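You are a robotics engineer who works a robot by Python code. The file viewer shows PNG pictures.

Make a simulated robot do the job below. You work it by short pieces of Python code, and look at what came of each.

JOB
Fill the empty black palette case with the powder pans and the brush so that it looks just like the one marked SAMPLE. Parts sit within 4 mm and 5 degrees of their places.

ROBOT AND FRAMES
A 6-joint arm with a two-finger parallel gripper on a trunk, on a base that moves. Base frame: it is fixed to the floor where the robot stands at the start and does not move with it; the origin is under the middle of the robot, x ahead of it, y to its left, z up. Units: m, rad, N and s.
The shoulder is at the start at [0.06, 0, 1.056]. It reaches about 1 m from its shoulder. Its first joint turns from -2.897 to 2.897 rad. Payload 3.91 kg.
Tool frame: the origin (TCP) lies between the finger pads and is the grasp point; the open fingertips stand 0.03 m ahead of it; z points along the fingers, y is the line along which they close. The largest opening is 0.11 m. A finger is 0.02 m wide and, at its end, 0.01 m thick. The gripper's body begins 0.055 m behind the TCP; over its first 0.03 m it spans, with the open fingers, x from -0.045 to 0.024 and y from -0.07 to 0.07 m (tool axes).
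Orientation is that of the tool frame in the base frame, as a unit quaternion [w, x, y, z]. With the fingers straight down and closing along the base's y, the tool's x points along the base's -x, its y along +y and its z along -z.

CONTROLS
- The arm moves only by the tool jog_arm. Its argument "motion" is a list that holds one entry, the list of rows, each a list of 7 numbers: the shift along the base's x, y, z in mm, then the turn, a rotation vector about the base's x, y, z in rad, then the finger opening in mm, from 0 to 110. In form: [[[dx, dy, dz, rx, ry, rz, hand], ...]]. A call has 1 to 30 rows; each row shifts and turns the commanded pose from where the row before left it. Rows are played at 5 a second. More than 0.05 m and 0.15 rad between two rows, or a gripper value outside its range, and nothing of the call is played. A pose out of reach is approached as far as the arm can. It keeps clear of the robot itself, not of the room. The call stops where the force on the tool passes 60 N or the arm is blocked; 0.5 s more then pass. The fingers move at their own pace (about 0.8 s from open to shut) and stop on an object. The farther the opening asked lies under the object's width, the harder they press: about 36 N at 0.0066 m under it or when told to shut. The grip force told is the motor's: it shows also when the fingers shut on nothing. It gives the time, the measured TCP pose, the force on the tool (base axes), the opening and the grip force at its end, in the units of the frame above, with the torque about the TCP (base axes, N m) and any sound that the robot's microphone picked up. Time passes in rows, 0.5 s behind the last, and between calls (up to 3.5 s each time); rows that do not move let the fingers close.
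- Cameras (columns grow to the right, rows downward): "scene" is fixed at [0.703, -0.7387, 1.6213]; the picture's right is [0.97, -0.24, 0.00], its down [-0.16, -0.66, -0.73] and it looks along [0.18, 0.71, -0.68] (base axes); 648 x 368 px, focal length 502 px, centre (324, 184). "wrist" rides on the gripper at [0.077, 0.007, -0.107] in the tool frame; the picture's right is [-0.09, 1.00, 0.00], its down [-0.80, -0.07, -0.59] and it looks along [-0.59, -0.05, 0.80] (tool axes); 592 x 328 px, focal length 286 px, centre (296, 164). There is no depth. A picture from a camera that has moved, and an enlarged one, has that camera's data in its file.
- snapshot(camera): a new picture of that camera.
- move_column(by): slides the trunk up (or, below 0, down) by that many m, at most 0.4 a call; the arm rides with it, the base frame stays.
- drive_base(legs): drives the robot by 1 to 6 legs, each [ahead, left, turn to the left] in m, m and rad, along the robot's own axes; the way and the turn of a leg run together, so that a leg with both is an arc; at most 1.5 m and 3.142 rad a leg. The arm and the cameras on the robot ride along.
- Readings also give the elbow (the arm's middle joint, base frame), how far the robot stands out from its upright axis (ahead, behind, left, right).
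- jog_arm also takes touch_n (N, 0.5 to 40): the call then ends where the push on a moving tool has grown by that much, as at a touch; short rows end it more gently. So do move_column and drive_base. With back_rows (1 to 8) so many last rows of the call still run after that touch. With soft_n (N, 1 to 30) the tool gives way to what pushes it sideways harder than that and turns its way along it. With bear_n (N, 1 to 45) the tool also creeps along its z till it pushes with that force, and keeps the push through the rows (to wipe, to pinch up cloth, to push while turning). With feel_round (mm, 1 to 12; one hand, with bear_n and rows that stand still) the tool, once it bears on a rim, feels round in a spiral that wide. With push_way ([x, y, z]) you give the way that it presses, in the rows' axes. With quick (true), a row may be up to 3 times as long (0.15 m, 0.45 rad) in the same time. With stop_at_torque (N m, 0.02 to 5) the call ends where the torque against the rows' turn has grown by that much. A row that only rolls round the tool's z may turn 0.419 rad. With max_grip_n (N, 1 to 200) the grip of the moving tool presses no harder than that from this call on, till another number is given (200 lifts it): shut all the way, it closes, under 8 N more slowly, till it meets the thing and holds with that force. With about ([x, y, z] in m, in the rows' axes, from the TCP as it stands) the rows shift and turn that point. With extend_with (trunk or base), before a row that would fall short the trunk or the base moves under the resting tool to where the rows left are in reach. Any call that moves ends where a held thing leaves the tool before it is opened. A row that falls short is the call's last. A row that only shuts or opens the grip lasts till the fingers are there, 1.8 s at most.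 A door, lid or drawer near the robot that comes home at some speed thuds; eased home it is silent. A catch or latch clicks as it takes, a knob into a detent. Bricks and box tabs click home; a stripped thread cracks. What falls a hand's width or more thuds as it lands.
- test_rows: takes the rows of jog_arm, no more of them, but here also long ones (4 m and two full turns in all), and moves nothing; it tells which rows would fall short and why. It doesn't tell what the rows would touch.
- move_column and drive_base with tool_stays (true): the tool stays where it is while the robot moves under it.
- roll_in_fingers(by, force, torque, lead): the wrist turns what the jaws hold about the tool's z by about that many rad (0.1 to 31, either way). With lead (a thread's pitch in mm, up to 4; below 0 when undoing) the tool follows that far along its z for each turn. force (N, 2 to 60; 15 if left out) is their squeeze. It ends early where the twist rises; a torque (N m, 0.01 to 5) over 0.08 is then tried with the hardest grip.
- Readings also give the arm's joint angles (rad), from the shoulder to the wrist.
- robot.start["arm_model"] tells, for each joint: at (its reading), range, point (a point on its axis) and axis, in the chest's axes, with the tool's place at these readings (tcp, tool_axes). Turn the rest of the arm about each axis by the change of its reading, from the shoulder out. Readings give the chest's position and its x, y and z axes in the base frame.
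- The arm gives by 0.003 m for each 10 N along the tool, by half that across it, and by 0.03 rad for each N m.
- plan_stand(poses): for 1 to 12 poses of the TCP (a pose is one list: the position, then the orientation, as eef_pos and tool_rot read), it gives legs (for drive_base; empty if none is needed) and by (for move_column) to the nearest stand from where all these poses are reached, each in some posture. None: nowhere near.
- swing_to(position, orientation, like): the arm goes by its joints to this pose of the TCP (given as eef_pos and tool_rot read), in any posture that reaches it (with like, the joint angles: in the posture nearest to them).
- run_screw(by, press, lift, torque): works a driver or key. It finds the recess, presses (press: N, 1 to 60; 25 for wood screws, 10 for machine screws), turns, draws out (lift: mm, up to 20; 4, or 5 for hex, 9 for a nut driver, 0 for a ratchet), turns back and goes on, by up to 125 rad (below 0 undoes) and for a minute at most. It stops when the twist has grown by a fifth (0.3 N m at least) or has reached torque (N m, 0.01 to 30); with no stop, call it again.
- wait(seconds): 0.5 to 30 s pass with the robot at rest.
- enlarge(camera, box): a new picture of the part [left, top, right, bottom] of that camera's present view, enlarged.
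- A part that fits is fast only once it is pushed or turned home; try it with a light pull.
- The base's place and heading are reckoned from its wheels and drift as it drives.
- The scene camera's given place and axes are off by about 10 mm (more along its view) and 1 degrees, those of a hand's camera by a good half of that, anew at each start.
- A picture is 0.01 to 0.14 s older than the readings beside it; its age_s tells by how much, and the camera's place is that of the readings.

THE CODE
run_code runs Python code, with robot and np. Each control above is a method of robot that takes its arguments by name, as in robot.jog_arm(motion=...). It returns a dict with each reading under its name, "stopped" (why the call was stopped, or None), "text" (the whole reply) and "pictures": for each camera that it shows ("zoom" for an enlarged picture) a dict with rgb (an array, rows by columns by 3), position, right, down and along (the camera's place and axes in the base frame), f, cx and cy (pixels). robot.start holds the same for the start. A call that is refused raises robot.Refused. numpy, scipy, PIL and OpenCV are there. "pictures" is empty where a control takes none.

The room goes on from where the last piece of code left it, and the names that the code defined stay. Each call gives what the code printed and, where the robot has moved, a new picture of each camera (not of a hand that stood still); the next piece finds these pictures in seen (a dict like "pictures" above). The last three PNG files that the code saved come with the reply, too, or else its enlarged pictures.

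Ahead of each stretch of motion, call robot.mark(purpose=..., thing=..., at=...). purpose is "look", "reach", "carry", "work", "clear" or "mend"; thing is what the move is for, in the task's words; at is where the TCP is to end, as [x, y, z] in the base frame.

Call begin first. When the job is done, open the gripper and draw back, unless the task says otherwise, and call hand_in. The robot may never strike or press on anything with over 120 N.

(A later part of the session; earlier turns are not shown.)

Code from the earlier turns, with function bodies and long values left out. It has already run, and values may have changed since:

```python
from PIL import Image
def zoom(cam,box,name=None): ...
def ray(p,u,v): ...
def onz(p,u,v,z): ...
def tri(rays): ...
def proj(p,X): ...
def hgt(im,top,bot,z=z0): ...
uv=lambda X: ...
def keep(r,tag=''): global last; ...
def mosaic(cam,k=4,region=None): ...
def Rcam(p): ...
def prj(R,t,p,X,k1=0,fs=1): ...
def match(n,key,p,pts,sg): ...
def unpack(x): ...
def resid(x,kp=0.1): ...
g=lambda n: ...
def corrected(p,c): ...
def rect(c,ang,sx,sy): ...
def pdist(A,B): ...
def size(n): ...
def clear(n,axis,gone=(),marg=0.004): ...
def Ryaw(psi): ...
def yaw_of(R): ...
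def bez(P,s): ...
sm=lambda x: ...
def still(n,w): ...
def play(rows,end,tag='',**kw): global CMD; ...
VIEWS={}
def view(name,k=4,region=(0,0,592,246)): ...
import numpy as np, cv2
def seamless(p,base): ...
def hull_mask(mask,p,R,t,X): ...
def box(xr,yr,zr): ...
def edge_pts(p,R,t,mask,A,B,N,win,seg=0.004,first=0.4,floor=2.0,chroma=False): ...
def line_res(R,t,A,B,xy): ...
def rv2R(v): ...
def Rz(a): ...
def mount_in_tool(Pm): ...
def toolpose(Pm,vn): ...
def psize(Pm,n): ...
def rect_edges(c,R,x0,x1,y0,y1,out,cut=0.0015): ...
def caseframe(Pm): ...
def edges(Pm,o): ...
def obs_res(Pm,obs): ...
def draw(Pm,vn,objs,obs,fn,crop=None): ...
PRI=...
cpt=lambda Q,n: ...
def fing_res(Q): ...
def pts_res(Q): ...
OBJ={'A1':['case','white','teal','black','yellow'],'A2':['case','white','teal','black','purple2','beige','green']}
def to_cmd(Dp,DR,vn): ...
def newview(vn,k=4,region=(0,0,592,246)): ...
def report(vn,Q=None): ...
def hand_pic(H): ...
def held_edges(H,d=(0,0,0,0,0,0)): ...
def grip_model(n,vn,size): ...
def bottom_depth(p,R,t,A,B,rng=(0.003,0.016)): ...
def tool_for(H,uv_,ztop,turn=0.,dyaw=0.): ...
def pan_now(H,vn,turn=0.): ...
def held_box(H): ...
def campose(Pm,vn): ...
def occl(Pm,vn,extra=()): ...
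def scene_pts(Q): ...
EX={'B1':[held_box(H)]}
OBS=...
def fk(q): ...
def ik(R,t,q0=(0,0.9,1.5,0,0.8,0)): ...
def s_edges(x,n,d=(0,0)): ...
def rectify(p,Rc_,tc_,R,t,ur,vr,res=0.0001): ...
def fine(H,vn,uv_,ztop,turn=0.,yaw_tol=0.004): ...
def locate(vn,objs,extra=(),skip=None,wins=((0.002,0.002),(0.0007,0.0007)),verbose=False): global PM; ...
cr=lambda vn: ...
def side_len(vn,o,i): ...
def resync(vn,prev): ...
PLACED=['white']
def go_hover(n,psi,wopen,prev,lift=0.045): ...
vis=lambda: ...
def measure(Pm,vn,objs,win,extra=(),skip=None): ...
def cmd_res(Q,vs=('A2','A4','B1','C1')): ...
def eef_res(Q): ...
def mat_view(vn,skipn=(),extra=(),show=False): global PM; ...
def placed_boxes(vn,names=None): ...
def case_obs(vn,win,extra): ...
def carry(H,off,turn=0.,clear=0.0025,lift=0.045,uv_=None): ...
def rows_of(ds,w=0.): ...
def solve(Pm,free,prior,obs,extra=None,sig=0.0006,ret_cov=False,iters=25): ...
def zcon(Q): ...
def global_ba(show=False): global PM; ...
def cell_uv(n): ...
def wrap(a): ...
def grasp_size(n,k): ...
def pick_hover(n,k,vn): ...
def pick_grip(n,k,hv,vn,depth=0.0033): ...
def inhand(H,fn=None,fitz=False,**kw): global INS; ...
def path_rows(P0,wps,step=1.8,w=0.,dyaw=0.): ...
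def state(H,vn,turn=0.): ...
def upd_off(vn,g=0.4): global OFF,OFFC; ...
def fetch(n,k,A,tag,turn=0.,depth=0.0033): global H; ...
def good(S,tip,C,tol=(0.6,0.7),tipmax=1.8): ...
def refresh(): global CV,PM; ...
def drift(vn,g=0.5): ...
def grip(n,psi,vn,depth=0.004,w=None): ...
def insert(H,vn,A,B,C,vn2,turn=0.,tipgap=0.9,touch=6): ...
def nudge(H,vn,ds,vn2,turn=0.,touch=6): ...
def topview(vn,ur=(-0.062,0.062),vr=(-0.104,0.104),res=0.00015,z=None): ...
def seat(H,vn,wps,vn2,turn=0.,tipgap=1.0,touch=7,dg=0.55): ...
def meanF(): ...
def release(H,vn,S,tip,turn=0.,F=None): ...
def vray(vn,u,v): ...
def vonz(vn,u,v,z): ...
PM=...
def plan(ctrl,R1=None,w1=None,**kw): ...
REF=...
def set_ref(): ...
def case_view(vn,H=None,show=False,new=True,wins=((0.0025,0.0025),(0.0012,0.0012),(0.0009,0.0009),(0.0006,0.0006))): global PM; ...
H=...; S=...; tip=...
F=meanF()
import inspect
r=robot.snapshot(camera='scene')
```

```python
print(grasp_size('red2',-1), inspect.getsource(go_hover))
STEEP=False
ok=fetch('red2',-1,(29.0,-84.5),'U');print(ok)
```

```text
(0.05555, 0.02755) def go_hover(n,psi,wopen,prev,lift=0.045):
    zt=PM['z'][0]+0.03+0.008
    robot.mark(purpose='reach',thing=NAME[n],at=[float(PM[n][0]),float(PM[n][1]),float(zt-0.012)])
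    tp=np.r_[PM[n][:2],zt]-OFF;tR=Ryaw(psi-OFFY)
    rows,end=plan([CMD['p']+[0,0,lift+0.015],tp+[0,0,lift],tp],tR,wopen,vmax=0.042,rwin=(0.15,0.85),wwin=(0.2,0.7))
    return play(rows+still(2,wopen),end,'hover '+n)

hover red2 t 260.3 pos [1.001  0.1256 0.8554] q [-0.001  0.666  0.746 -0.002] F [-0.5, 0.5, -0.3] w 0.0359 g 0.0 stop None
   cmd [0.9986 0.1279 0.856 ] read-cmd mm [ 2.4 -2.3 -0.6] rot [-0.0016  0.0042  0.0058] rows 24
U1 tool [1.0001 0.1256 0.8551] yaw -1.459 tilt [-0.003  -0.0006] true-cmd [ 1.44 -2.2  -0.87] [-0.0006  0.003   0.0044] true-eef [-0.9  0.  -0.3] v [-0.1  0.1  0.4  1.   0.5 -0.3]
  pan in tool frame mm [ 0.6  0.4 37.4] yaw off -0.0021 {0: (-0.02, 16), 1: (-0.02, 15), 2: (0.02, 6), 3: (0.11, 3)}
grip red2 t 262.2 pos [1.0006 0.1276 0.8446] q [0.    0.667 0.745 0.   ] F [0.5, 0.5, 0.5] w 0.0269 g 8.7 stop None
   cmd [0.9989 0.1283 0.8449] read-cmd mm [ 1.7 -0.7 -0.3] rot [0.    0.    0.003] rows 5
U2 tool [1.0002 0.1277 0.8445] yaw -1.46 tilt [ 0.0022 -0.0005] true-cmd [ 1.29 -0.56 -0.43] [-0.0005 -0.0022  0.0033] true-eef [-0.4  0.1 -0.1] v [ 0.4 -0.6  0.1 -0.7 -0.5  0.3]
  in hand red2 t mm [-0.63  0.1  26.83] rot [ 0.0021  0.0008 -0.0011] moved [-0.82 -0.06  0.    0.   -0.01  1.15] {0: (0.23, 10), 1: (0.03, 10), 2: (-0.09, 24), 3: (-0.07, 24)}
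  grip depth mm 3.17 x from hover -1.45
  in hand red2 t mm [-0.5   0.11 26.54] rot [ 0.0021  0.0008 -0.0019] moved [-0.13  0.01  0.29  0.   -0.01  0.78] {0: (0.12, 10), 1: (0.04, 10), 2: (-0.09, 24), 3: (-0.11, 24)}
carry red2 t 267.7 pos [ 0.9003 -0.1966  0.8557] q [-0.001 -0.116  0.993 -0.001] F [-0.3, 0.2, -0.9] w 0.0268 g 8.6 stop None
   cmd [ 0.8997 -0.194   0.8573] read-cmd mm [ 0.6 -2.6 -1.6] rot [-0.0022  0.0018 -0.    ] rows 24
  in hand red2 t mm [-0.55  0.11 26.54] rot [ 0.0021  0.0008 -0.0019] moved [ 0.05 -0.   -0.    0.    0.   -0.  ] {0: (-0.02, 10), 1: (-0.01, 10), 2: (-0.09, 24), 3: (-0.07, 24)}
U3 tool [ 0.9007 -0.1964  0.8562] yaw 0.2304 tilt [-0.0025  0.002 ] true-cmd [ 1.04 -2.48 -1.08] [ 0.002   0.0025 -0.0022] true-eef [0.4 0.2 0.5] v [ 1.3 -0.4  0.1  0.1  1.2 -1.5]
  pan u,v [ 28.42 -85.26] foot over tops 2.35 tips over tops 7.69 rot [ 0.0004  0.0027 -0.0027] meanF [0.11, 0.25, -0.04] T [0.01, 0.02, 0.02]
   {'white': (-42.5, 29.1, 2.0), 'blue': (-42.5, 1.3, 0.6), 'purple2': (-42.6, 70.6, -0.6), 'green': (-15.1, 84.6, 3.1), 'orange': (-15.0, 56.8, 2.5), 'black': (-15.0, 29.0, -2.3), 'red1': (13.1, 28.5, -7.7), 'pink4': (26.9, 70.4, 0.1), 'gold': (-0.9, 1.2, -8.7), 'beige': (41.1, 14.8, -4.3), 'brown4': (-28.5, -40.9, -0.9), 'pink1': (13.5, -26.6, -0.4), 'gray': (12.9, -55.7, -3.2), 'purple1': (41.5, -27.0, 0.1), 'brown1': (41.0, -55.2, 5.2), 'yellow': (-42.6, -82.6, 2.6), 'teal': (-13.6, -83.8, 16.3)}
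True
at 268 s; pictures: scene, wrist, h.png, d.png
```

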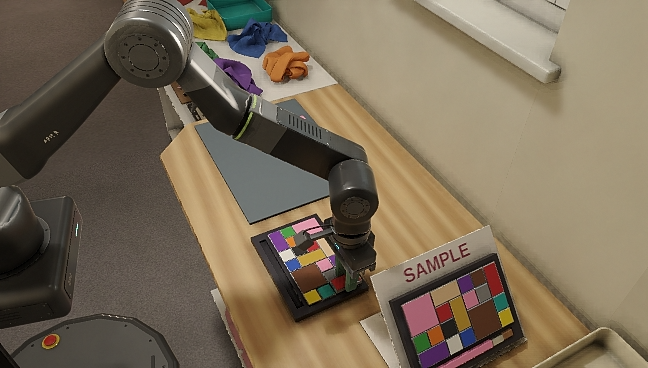

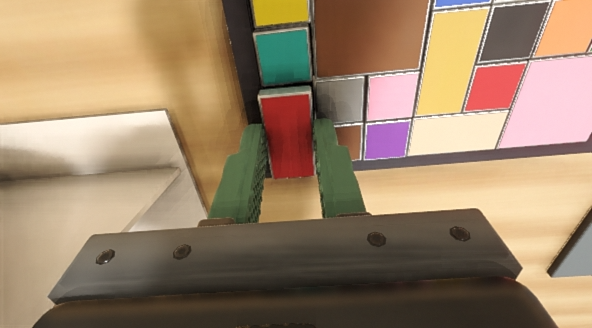

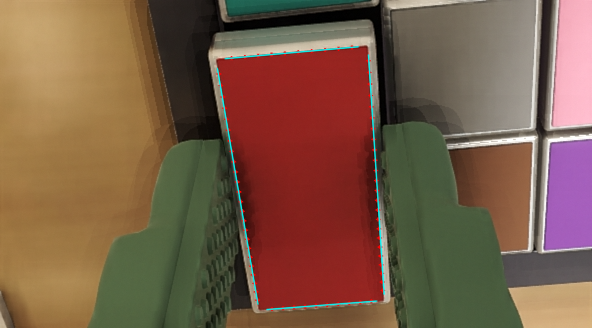

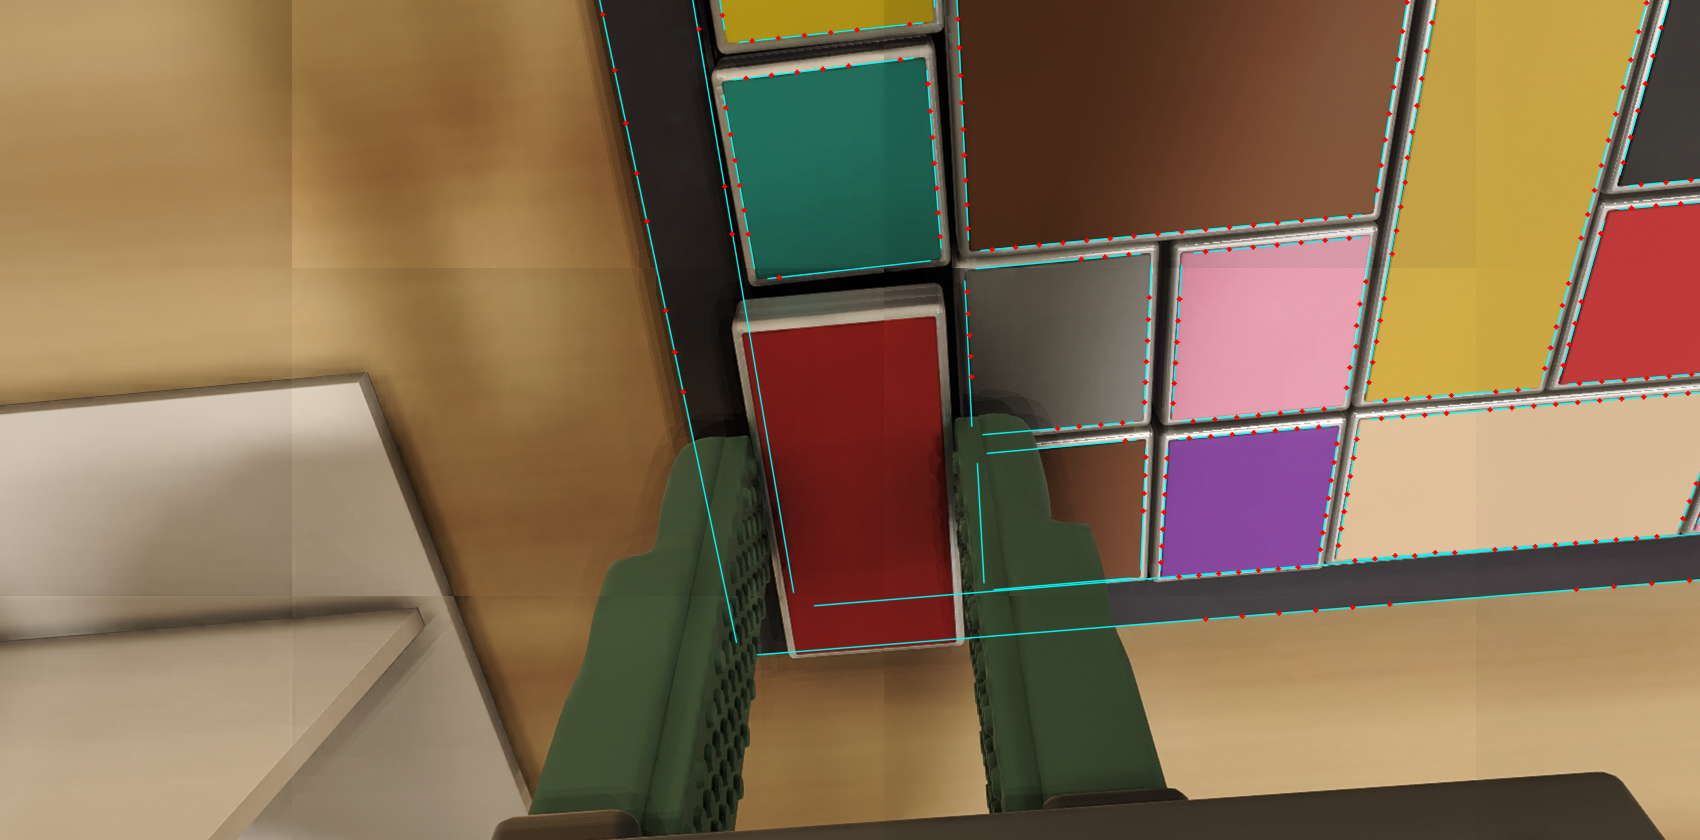

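```python
H,S,tip=seat(H,'U3',[(29.0,-84.7,0.6),(29.0,-84.6,-1.5),(27.3,-83.8,-1.7)],'U4',dg=0.4);print(meanF())
```

```text
pan u,v [ 28.42 -85.26] foot over tops 2.35 tips over tops 7.69 rot [ 0.0004  0.0027 -0.0027] meanF [0.11, 0.25, -0.04] T [0.01, 0.02, 0.02]
insert red2 t 269.5 pos [ 0.8985 -0.1955  0.8529] q [-0.001 -0.116  0.993 -0.001] F [-0.3, 0.4, -0.5] w 0.0268 g 9.0 stop None
   cmd [ 0.8981 -0.1931  0.853 ] read-cmd mm [ 0.4 -2.4 -0.1] rot [-0.0022  0.0018 -0.    ] rows 8
  in hand red2 t mm [-0.55  0.11 26.54] rot [ 0.0021  0.0008 -0.0019] moved [-0.    0.   -0.    0.    0.   -0.01] {0: (-0.02, 10), 1: (-0.01, 10), 2: (-0.09, 24), 3: (-0.07, 24)}
U4 tool [ 0.8997 -0.1955  0.8521] yaw 0.2306 tilt [-0.0029  0.0016] true-cmd [ 1.55 -2.46 -0.93] [ 0.0016  0.0029 -0.002 ] true-eef [ 1.2 -0.  -0.8] v [ 0.7 -1.3 -0.2 -0.1  1.5 -0.8]
  pan u,v [ 27.61 -84.14] foot over tops -1.75 tips over tops 3.59 rot [ 0.0001  0.0032 -0.0025] meanF [-0.32, 0.27, 0.29] T [0.03, 0.05, -0.01]
   {'white': (-42.7, 29.1, 0.6), 'blue': (-42.5, 1.3, 0.4), 'purple2': (-42.6, 70.6, -0.6), 'green': (-15.1, 84.6, 3.1), 'orange': (-15.0, 56.8, 0.9), 'black': (-14.9, 29.0, -2.6), 'red1': (13.1, 28.5, -7.8), 'pink4': (27.0, 70.3, 1.0), 'gold': (-0.8, 1.2, -9.2), 'beige': (41.2, 14.8, -4.0), 'brown4': (-28.4, -40.9, -0.8), 'pink1': (13.7, -26.6, 3.2), 'gray': (13.0, -55.7, -0.6), 'purple1': (41.5, -27.0, -0.5), 'brown1': (41.1, -55.2, 5.5), 'yellow': (-42.5, -82.6, -1.5), 'teal': (-13.9, -83.8, 3.2)}
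[-0.2483  0.3371  0.29  ]
at 270 s; pictures: scene, wrist, wz1.png
```

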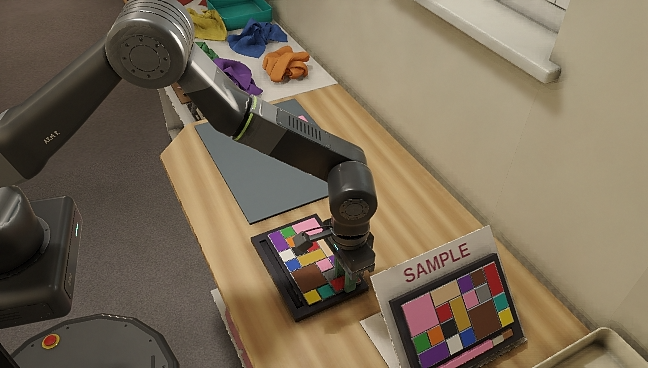

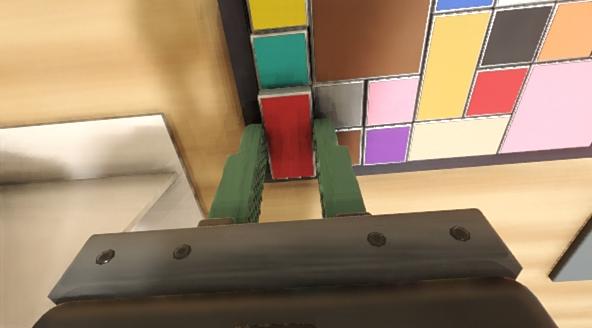

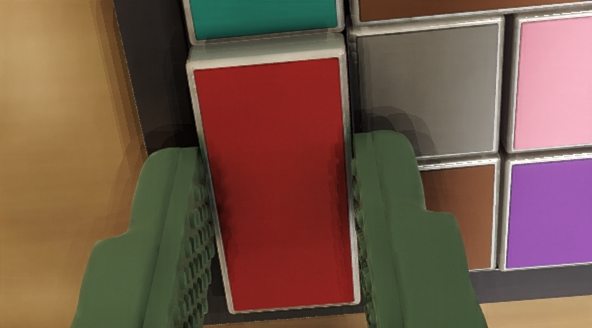

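```python
H,S,tip=nudge(H,'U4',[(-0.25,0.2,-0.7),(0,0,-1.0),(0,0,-0.95)],'U5');F=meanF();print(F,S,tip)
```

```text
seat red2 t 270.7 pos [ 0.8995 -0.195   0.8494] q [-0.001 -0.116  0.993 -0.001] F [0.1, -0.3, 0.2] w 0.0268 g 8.6 stop None
   cmd [ 0.8979 -0.1929  0.8504] read-cmd mm [ 1.6 -2.1 -1. ] rot [-0.0022  0.0018 -0.    ] rows 5
  in hand red2 t mm [-0.55  0.11 26.54] rot [ 0.0021  0.0008 -0.0019] moved [ 0.   -0.   -0.    0.    0.    0.03] {0: (-0.02, 10), 1: (-0.01, 10), 2: (-0.09, 24), 3: (-0.07, 24)}
U5 tool [ 0.8996 -0.1956  0.8494] yaw 0.2308 tilt [-0.0023  0.0025] true-cmd [ 1.7  -2.63 -0.96] [ 0.0025  0.0023 -0.0018] true-eef [ 0.1 -0.6  0. ] v [ 1.3  0.2  1.2 -1.   0.   0.8]
  pan u,v [ 27.5  -84.12] foot over tops -4.43 tips over tops 0.92 rot [ 0.0008  0.0024 -0.0022] meanF [-0.36, 0.0, -0.17] T [0.02, 0.01, -0.01]
[-0.3501  0.0838 -0.17  ] [ 27.4981 -84.1174  -4.4259] 0.9160249290933731
at 271 s; pictures: scene, wrist, wz1.png
```

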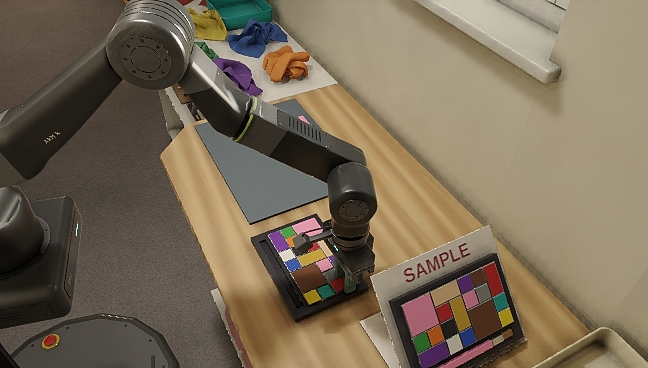

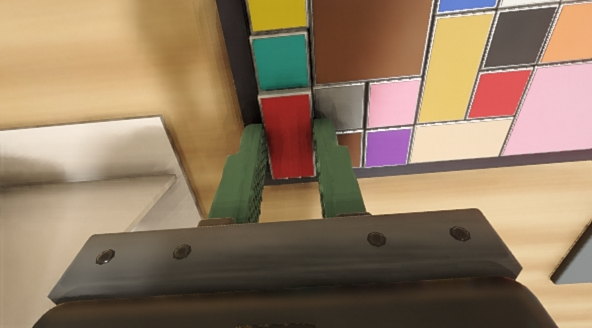

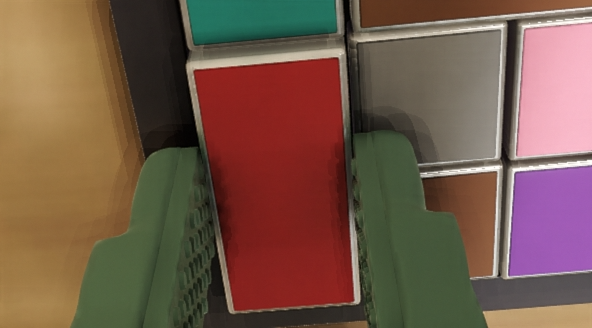

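```python
ob=release(H,'U6',S,tip,F=F);zoom('wrist',[196,75,196+592/3,75+328/3],'wz1')
```

```text
release red2 t 271.9 pos [ 0.8994 -0.1952  0.8495] q [-0.002 -0.116  0.993  0.   ] F [0.2, 0.8, -0.2] w 0.0322 g 0.0 stop None
   cmd [ 0.8979 -0.1929  0.8504] read-cmd mm [ 1.5 -2.3 -0.9] rot [-0.0005  0.004  -0.    ] rows 3
U6 tool [ 0.8995 -0.1958  0.8495] yaw 0.2308 tilt [-0.0029  0.003 ] true-cmd [ 1.61 -2.88 -0.88] [ 0.003   0.0029 -0.0018] true-eef [ 0.1 -0.6 -0. ] v [ 1.3  0.2  1.1 -1.  -0.5  0.7]
U6 tool [ 0.8995 -0.1958  0.8495] yaw 0.2308 tilt [-0.0033  0.0029] true-cmd [ 1.61 -2.88 -0.85] [ 0.0029  0.0033 -0.0018] true-eef [ 0.1 -0.6  0. ] v [ 1.3  0.2  1.1 -1.1 -0.1  0.7]
  placed red2 [ 27.37 -84.34  -2.8 ] nominal [ 28. -84.] {0: (-0.0, 6), 1: (-0.0, 6), 2: (-0.03, 15), 3: (-0.03, 15)}
   {'white': (-42.7, 29.1, -0.3), 'blue': (-42.5, 1.1, 0.4), 'purple2': (-42.6, 70.6, -0.6), 'green': (-15.1, 84.6, 3.1), 'orange': (-15.0, 56.8, 1.0), 'black': (-15.0, 29.0, -2.3), 'red1': (13.1, 28.5, -7.8), 'pink4': (26.9, 70.4, 0.6), 'gold': (-0.9, 1.2, -8.9), 'beige': (41.1, 14.8, -4.8), 'brown4': (-28.5, -41.0, -0.4), 'pink1': (13.6, -26.6, 0.4), 'gray': (13.0, -55.8, -0.7), 'purple1': (41.5, -27.0, -0.3), 'brown1': (41.1, -55.2, 5.5), 'yellow': (-42.5, -82.6, 0.3), 'teal': (-14.2, -83.8, -2.5), 'red2': (27.4, -84.3, -2.8)}
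at 272 s; pictures: scene, wrist, top.png, wz1.png
```

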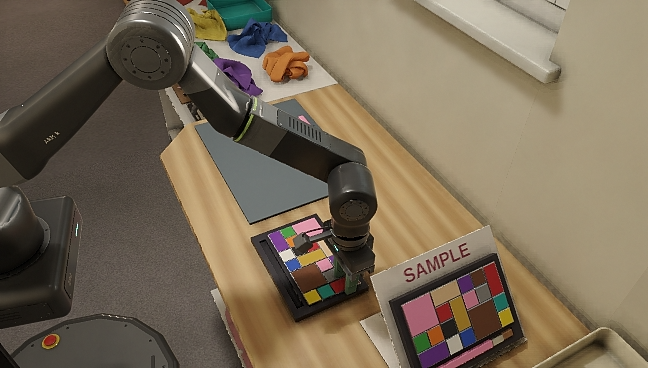

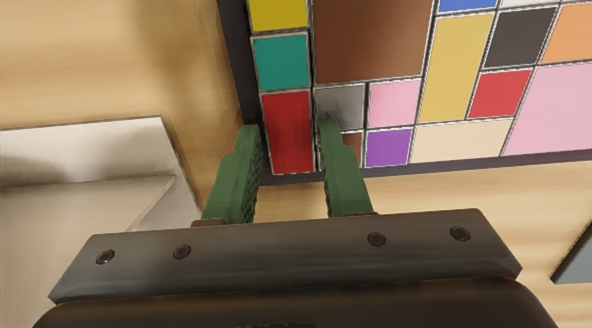

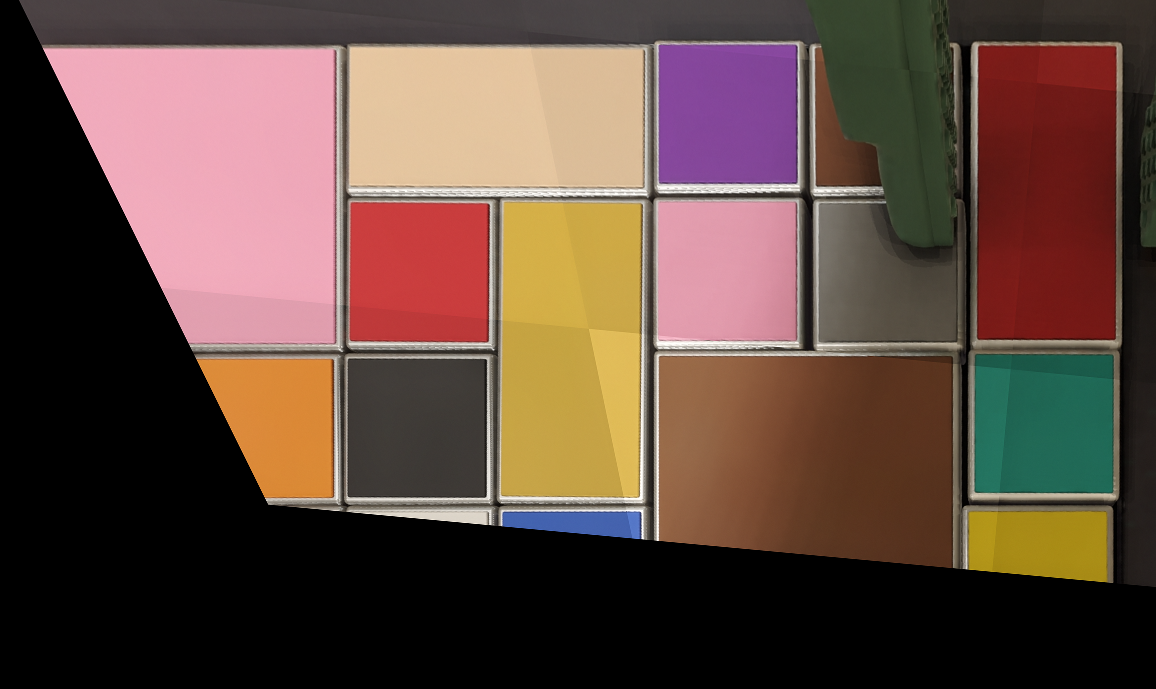

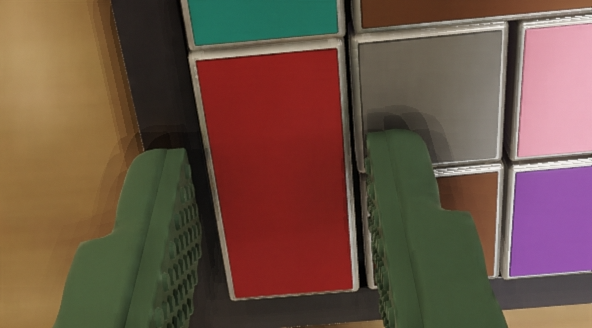

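```python
bc=np.array([0.955,0.268,0.827])
pts=np.array([[0.9346,0.356,0.827],bc,[0.9733,0.194,0.824],[0.977,0.18,0.824]])
for vn,p in VIEWS.items():
    try:
        R,t=campose(PM,vn)
    except Exception as e:
        print(vn,'nopose');continue
    q=prj(R,t,p,pts);Hh,Ww=p['rgb'].shape[:2]
    ins=((q[:,0]>0)&(q[:,0]<Ww)&(q[:,1]>0)&(q[:,1]<Hh)&(((pts-t)@R)[:,2]>0))
    if ins.any():print(vn,ins.astype(int),'cam',t.round(3),'dist',np.linalg.norm(pts[1]-t).round(3),(Ww,Hh),q.round().tolist())
Image.fromarray(VIEWS['U1']['rgb']).resize((1184,492)).save('a.png')
Image.fromarray(VIEWS['sample']['rgb']).save('b.png')
```

```text
A1 [0 0 1 1] cam [ 0.609 -0.176  1.129] dist 0.639 (1776, 984) [[2125.0, 623.0], [1841.0, 681.0], [1611.0, 722.0], [1570.0, 731.0]]
m3 [1 1 1 1] cam [ 0.701 -0.743  1.616] dist 1.308 (648, 368) [[334.0, 126.0], [425.0, 235.0], [509.0, 339.0], [527.0, 359.0]]
m4 [0 0 1 1] cam [ 0.701 -0.743  1.616] dist 1.308 (648, 368) [[214.0, -144.0], [305.0, -35.0], [389.0, 69.0], [407.0, 89.0]]
F1 [1 0 0 0] cam [0.734 0.303 0.968] dist 0.265 (2368, 984) [[1902.0, 911.0], [1468.0, 1092.0], [1186.0, 1200.0], [1140.0, 1221.0]]
F2 [1 0 0 0] cam [0.73  0.305 0.956] dist 0.262 (2368, 984) [[1921.0, 972.0], [1473.0, 1149.0], [1183.0, 1254.0], [1136.0, 1274.0]]
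G1 [0 1 1 1] cam [0.868 0.141 0.968] dist 0.208 (2368, 984) [[3069.0, 145.0], [2208.0, 424.0], [1630.0, 604.0], [1536.0, 637.0]]
G2 [0 1 1 1] cam [0.871 0.141 0.956] dist 0.199 (2368, 984) [[3250.0, 148.0], [2292.0, 448.0], [1663.0, 637.0], [1562.0, 672.0]]
H1 [0 0 1 1] cam [0.806 0.248 0.967] dist 0.205 (2368, 984) [[3539.0, -1469.0], [2512.0, 73.0], [2131.0, 623.0], [2085.0, 697.0]]
H2 [0 0 1 1] cam [0.806 0.247 0.957] dist 0.198 (2368, 984) [[3832.0, -1637.0], [2608.0, 87.0], [2183.0, 663.0], [2132.0, 740.0]]
I1 [1 0 0 0] cam [0.798 0.399 0.967] dist 0.248 (2368, 984) [[1233.0, 845.0], [852.0, 1031.0], [609.0, 1143.0], [569.0, 1164.0]]
I2 [1 0 0 0] cam [0.799 0.4   0.957] dist 0.242 (2368, 984) [[1228.0, 897.0], [832.0, 1085.0], [583.0, 1196.0], [541.0, 1218.0]]
K1 [0 0 1 1] cam [0.832 0.139 0.967] dist 0.227 (2368, 984) [[4129.0, -777.0], [2723.0, 128.0], [2047.0, 550.0], [1953.0, 614.0]]
K2 [0 0 1 1] cam [0.832 0.138 0.956] dist 0.221 (2368, 984) [[4447.0, -855.0], [2835.0, 141.0], [2096.0, 584.0], [1994.0, 649.0]]
L1 [0 0 1 1] cam [0.799 0.291 0.967] dist 0.211 (2368, 984) [[3050.0, -903.0], [2411.0, 276.0], [2150.0, 734.0], [2118.0, 798.0]]
L2 [0 0 1 1] cam [0.798 0.29  0.957] dist 0.205 (2368, 984) [[3241.0, -997.0], [2483.0, 294.0], [2191.0, 768.0], [2155.0, 834.0]]
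M1 [1 1 1 1] cam [0.817 0.252 0.968] dist 0.198 (2368, 984) [[1473.0, 871.0], [957.0, 816.0], [493.0, 759.0], [401.0, 751.0]]
M2 [1 1 1 1] cam [0.816 0.251 0.956] dist 0.19 (2368, 984) [[1488.0, 921.0], [947.0, 868.0], [458.0, 811.0], [360.0, 803.0]]
P1 [1 0 0 0] cam [0.919 0.465 0.967] dist 0.244 (2368, 984) [[1060.0, 692.0], [1051.0, 1047.0], [1051.0, 1227.0], [1052.0, 1257.0]]
P2 [1 0 0 0] cam [0.919 0.466 0.956] dist 0.239 (2368, 984) [[1047.0, 741.0], [1042.0, 1096.0], [1046.0, 1272.0], [1047.0, 1301.0]]
Q1 [1 1 0 0] cam [0.763 0.412 0.968] dist 0.278 (2368, 984) [[635.0, 891.0], [117.0, 888.0], [-303.0, 876.0], [-385.0, 877.0]]
Q2 [1 1 0 0] cam [0.765 0.411 0.957] dist 0.271 (2368, 984) [[608.0, 936.0], [61.0, 934.0], [-385.0, 922.0], [-472.0, 924.0]]
R1 [0 1 1 1] cam [0.842 0.133 0.968] dist 0.225 (2368, 984) [[1603.0, 1113.0], [1255.0, 971.0], [882.0, 810.0], [801.0, 779.0]]
R2 [0 0 1 1] cam [0.843 0.132 0.957] dist 0.218 (2368, 984) [[1609.0, 1162.0], [1253.0, 1015.0], [865.0, 846.0], [780.0, 813.0]]
U1 [0 0 0 1] cam [1.001 0.209 0.967] dist 0.158 (2368, 984) [[-1636.0, -8338.0], [521.0, -1261.0], [920.0, -8.0], [965.0, 132.0]]
U2 [0 0 1 1] cam [1.    0.211 0.956] dist 0.148 (2368, 984) [[-2843.0, -11597.0], [445.0, -1335.0], [901.0, 28.0], [950.0, 174.0]]
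at 272 s; pictures: a.png, b.png
```

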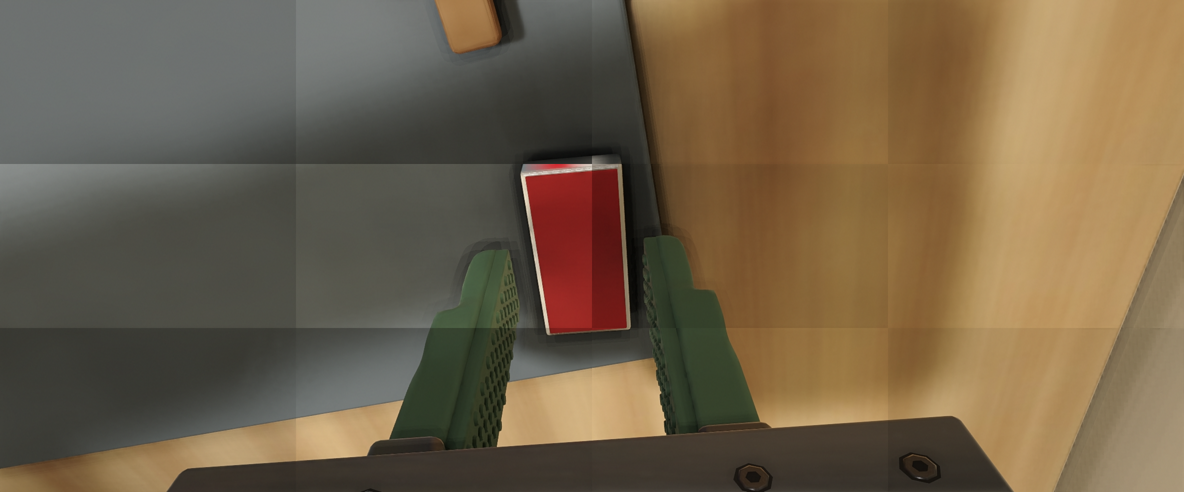

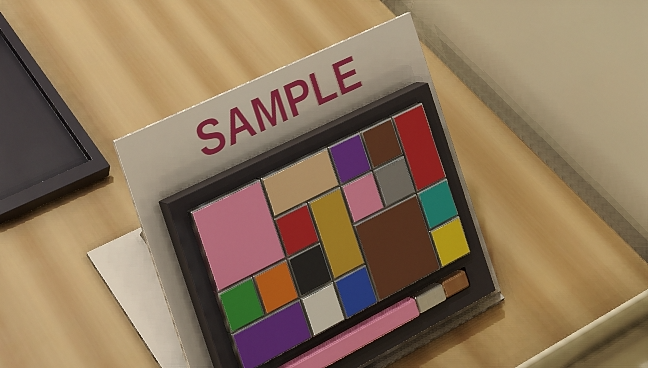

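```python
def crop(vn,box,name,s=1):
    im=Image.fromarray(VIEWS[vn]['rgb']).crop(box)
    if s!=1: im=im.resize((int(im.width*s),int(im.height*s)),Image.LANCZOS)
    im.save(name)
crop('M1',(300,650,1600,984),'a.png',1.3)
crop('P1',(850,600,1300,984),'b.png',2)
crop('G1',(1450,250,2368,800),'c.png',1.5)
```

```text
at 272 s; pictures: a.png, b.png, c.png
```

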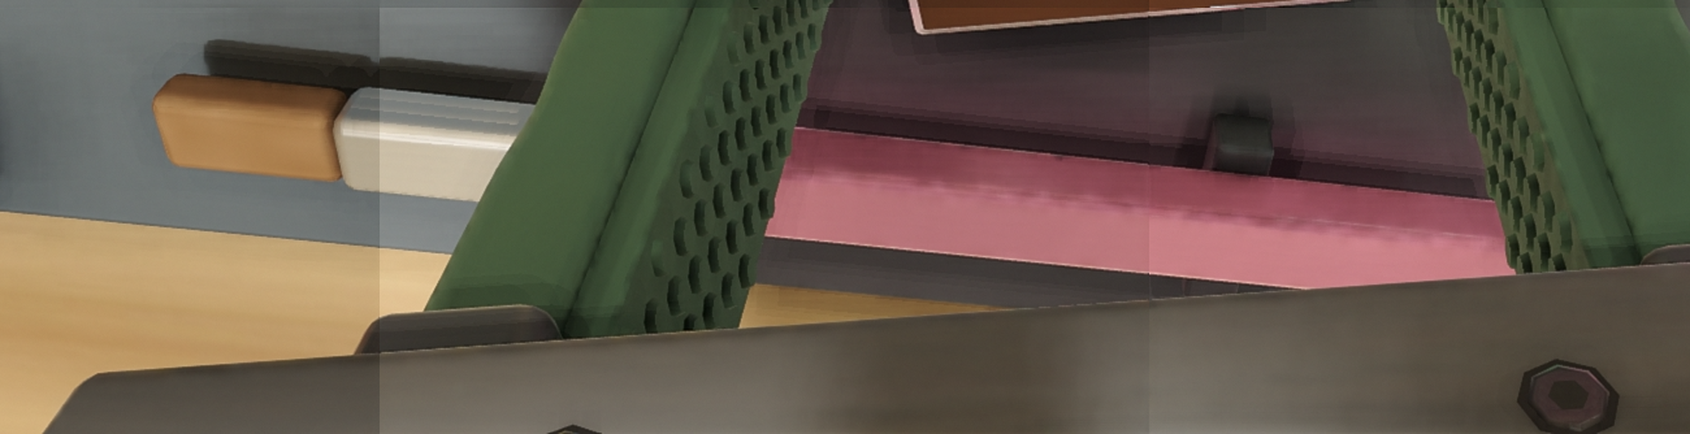

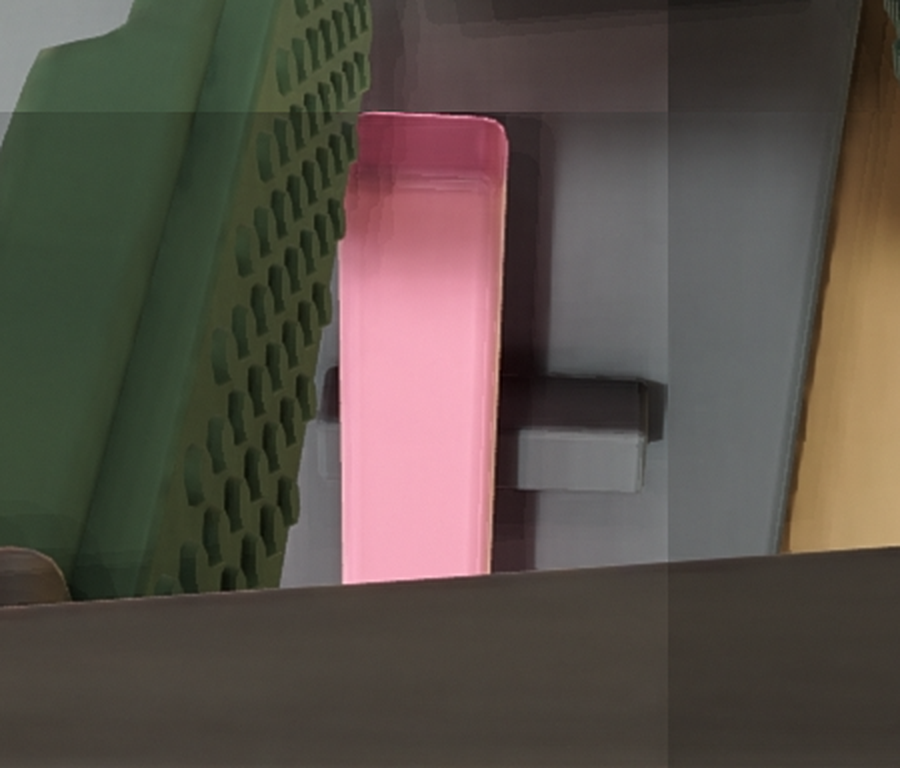

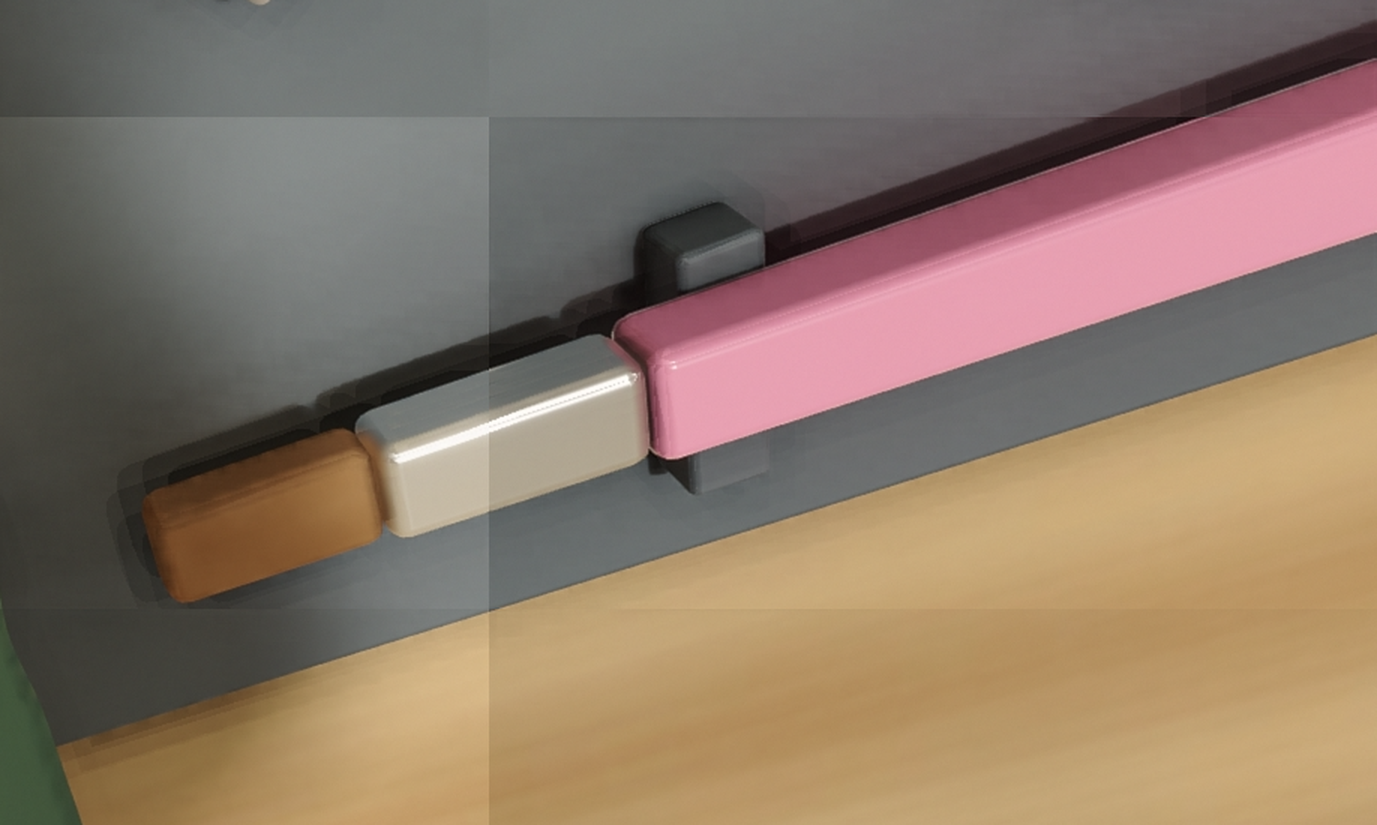

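```python
from scipy.optimize import least_squares
from scipy.spatial import ConvexHull
from scipy import ndimage as ndi
import itertools
# fibonacci sphere
_i=np.arange(160)+0.5;_ph=np.arccos(1-2*_i/160);_th=np.pi*(1+5**.5)*_i
SPH=np.c_[np.cos(_th)*np.sin(_ph),np.sin(_th)*np.sin(_ph),np.cos(_ph)]
SG=np.array(list(itertools.product((-1,1),repeat=3)),float)
def bparts(D):
    """parts in the brush frame (x toward the bristles, origin at the butt on the axis): centre, half sizes, radius"""
    L1,W,Hh,r,Lt,Wb,Hb,rb=D
    Lb=(Lt-L1)/2
    return {'handle':(np.array([L1/2,0,0]),np.array([L1,W,Hh])/2,r),
            'bristle':(np.array([Lt-Lb/2,0,0]),np.array([Lb,Wb,Hb])/2,rb)}
def ray_box(o,d,h):
    """signed-ish distance of rays (o + t d) to box with half sizes h, by golden search on the sdf"""
    t0=-(o*d).sum(-1);a=t0-0.15;b=t0+0.15
    def sd(t):
        q=np.abs(o+t[:,None]*d)-h
        return np.linalg.norm(np.maximum(q,0),axis=1)+np.minimum(q.max(1),0)
    g=0.6180339887
    c=b-g*(b-a);e=a+g*(b-a);fc=sd(c);fe=sd(e)
    for _ in range(42):
        m=fc<fe
        b=np.where(m,e,b);a=np.where(m,a,c)
        c=b-g*(b-a);e=a+g*(b-a);fc=sd(c);fe=sd(e)
    return (fc+fe)/2,(a+b)/2
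def feat(rgb):
    f=cv2.GaussianBlur(rgb.astype(np.float32),(0,0),0.8);return f
def sil(p,Rc,tc,Rb,tb,part,step=8):
    c,h,r=part
    X=((c+SG*(h-r))[:,None,:]+r*SPH[None]).reshape(-1,3)@Rb.T+tb
    ok=((X-tc)@Rc)[:,2]>0.03
    if not ok.all():
        # cut the bar to the part in front of the camera
        xs=np.linspace(-1,1,30);Xs=[]
        for x in xs:
            Y=((c+np.c_[np.full(4,x),SG[:4,1:]]*(h-r))[:,None,:]+r*SPH[None]).reshape(-1,3)@Rb.T+tb
            if (((Y-tc)@Rc)[:,2]>0.03).all():Xs.append(Y)
        if not Xs:return np.zeros((0,2)),np.zeros((0,2))
        X=np.vstack(Xs)
    q=prj(Rc,tc,p,X);hv=q[ConvexHull(q).vertices];hv=np.vstack([hv,hv[:1]])
    seg=np.diff(hv,axis=0);ln=np.linalg.norm(seg,axis=1);cs=np.r_[0,np.cumsum(ln)]
    s=np.arange(0,cs[-1],step);k=np.searchsorted(cs,s,'right')-1
    P=hv[k]+seg[k]*((s-cs[k])/ln[k])[:,None];T=seg[k]/ln[k][:,None];N=np.c_[T[:,1],-T[:,0]]
    Hh,Ww=p['rgb'].shape[:2];m=(P[:,0]>20)&(P[:,0]<Ww-20)&(P[:,1]>20)&(P[:,1]<Hh-20)
    return P[m],N[m]
def bmeasure(p,Rc,tc,Rb,tb,D,win,which=('handle','bristle'),step=8):
    out={};F=p.setdefault('_f',None)
    if F is None:F=p['_f']=feat(p['rgb'])
    for nm in which:
        part=bparts(D)[nm];P,N=sil(p,Rc,tc,Rb,tb,part,step)
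        if not len(P):continue
        dist=np.linalg.norm(Rb@part[0]+tb-tc);wpx=max(3,win*p['f']/dist)
        ts=np.arange(-wpx-5,wpx+5.01,0.5);Q=P[:,None]+ts[None,:,None]*N[:,None]-0.5
        C=cv2.remap(F,Q[...,0].astype(np.float32),Q[...,1].astype(np.float32),cv2.INTER_LINEAR)
        R_,G_,B_=C[...,0],C[...,1],C[...,2]
        s=(R_-G_)+0.6*(B_-G_) if nm=='handle' else (R_-B_)
        g=ndi.gaussian_filter1d(s,1.5,axis=1,order=1);pts=[]
        for i in range(len(P)):
            j=10+np.argmin(g[i,10:-10])
            ci,co=C[i,j-9],C[i,j+9]
            if nm=='handle':ok=ci[0]>1.18*ci[1] and ci[2]>ci[1] and s[i,j-9]-s[i,j+9]>22
            else:ok=ci[0]>1.25*ci[1] and ci[1]>1.15*ci[2] and s[i,j-9]-s[i,j+9]>22 and co[0]<1.25*co[2]
            if co[1]>1.08*co[0] and co[1]>1.12*co[2]:ok=False
            if not ok or j in(10,len(ts)-11):continue
            a,b,c=g[i,j-1:j+2];dj=0.5*(a-c)/(a-2*b+c) if a-2*b+c>0 else 0
            pts.append(P[i]+N[i]*(ts[j]+0.5*dj))
        if pts:out[nm]=np.array(pts)
    return out
def bres(p,Rc,tc,Rb,tb,D,ob):
    rs=[]
    for nm,xy in ob.items():
        c,h,r=bparts(D)[nm]
        d=np.c_[(xy[:,0]-p['cx'])/p['f'],(xy[:,1]-p['cy'])/p['f'],np.ones(len(xy))]@Rc.T;d/=np.linalg.norm(d,axis=1)[:,None]
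        o=np.tile((tc-tb)@Rb-c,(len(d),1));rs.append(ray_box(o,d@Rb,h-r)[0]-r)
    return np.concatenate(rs) if rs else np.zeros(0)
def bpose(x):return Rz(x[3])@rv2R(np.array([0,x[4],0.])),x[:3]
def bdraw(p,Rc,tc,Rb,tb,D,ob,box=None,name='d.png',s=1):
    im=p['rgb'].copy()
    for nm,part in bparts(D).items():
        P,N=sil(p,Rc,tc,Rb,tb,part,5)
        for q in P:cv2.circle(im,(int((q[0]-.5)*16),int((q[1]-.5)*16)),12,(0,255,255),-1,cv2.LINE_AA,4)
    for nm,xy in (ob or {}).items():
        for q in xy:cv2.circle(im,(int((q[0]-.5)*16),int((q[1]-.5)*16)),20,(255,255,0),-1,cv2.LINE_AA,4)
    im=Image.fromarray(im)
    if box:im=im.crop(box)
    if s!=1:im=im.resize((int(im.width*s),int(im.height*s)),Image.LANCZOS)
    im.save(name)
BX=np.array([0.9346,0.356,0.822,np.arctan2(0.194-0.356,0.9733-0.9346),0.]);BD=np.array([0.131,0.0125,0.012,0.002,0.177,0.011,0.008,0.002])
BV=['M1','M2','P1','P2','G1','G2','Q1','Q2','R1','R2','U1','U2','F1','I1','I2','K1','K2','H1','L1']
CP={vn:campose(PM,vn) for vn in BV}
for win in (0.004,0.002,0.001,0.0008):
    OB={vn:bmeasure(VIEWS[vn],*CP[vn],*bpose(BX),BD,win) for vn in BV}
    def fun(z):
        x=BX+z[:5]*1e-3;D=BD+z[5:]*1e-3
        return np.r_[np.concatenate([bres(VIEWS[vn],*CP[vn],*bpose(x),D,OB[vn]) for vn in BV])*1000,z*0.02]
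    s=least_squares(fun,np.zeros(13),loss='cauchy',f_scale=max(0.2,win*200),diff_step=None,x_scale=1.0,jac='3-point' if 0 else '2-point',max_nfev=15)
    BX=BX+s.x[:5]*1e-3;BD=BD+s.x[5:]*1e-3
    print(win,BX.round(4),(BD*1000).round(2),len(s.fun),np.median(np.abs(s.fun)).round(3))
for vn in BV:
    r_=bres(VIEWS[vn],*CP[vn],*bpose(BX),BD,OB[vn])*1000
    if len(r_):print(vn,len(r_),np.median(r_).round(2),np.median(np.abs(r_)).round(2),end=' | ')
bdraw(VIEWS['G1'],*CP['G1'],*bpose(BX),BD,OB['G1'],(1450,250,2368,800),'a.png',1.5)
bdraw(VIEWS['P1'],*CP['P1'],*bpose(BX),BD,OB['P1'],(850,600,1300,984),'b.png',2)
bdraw(VIEWS['M1'],*CP['M1'],*bpose(BX),BD,OB['M1'],(300,650,1600,984),'c.png',1.3)
```

```text
0.004 [ 0.9345  0.3561  0.8215 -1.3355  0.0006] [131.45  13.27  10.67   2.96 177.87  11.74   7.13   2.19] 1486 0.086
0.002 [ 0.9345  0.3561  0.8215 -1.3353  0.0008] [131.44  13.14  10.7    2.86 177.82  11.62   6.97   1.92] 1452 0.079
0.001 [ 0.9344  0.3561  0.8215 -1.3351  0.0007] [131.24  12.99  10.64   2.66 177.79  11.73   6.87   1.9 ] 1425 0.069
0.0008 [ 0.9344  0.356   0.8215 -1.3351  0.0007] [130.99  12.91  10.29   2.33 177.73  11.72   6.93   1.93] 1328 0.062
M1 153 0.01 0.06 | M2 116 0.1 0.14 | P1 58 -0.01 0.04 | P2 4 0.34 0.34 | G1 162 0.01 0.05 | G2 150 0.01 0.02 | Q1 166 0.01 0.07 | Q2 69 -0.48 0.48 | R1 13 0.0 0.04 | R2 20 0.13 0.15 | U1 26 -0.01 0.05 | U2 21 -0.47 0.47 | I1 45 0.01 0.03 | I2 19 -0.0 0.03 | K1 54 -0.06 0.07 | K2 47 0.0 0.06 | H1 87 -0.04 0.08 | L1 105 -0.0 0.05 |
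at 272 s; pictures: a.png, b.png, c.png
```

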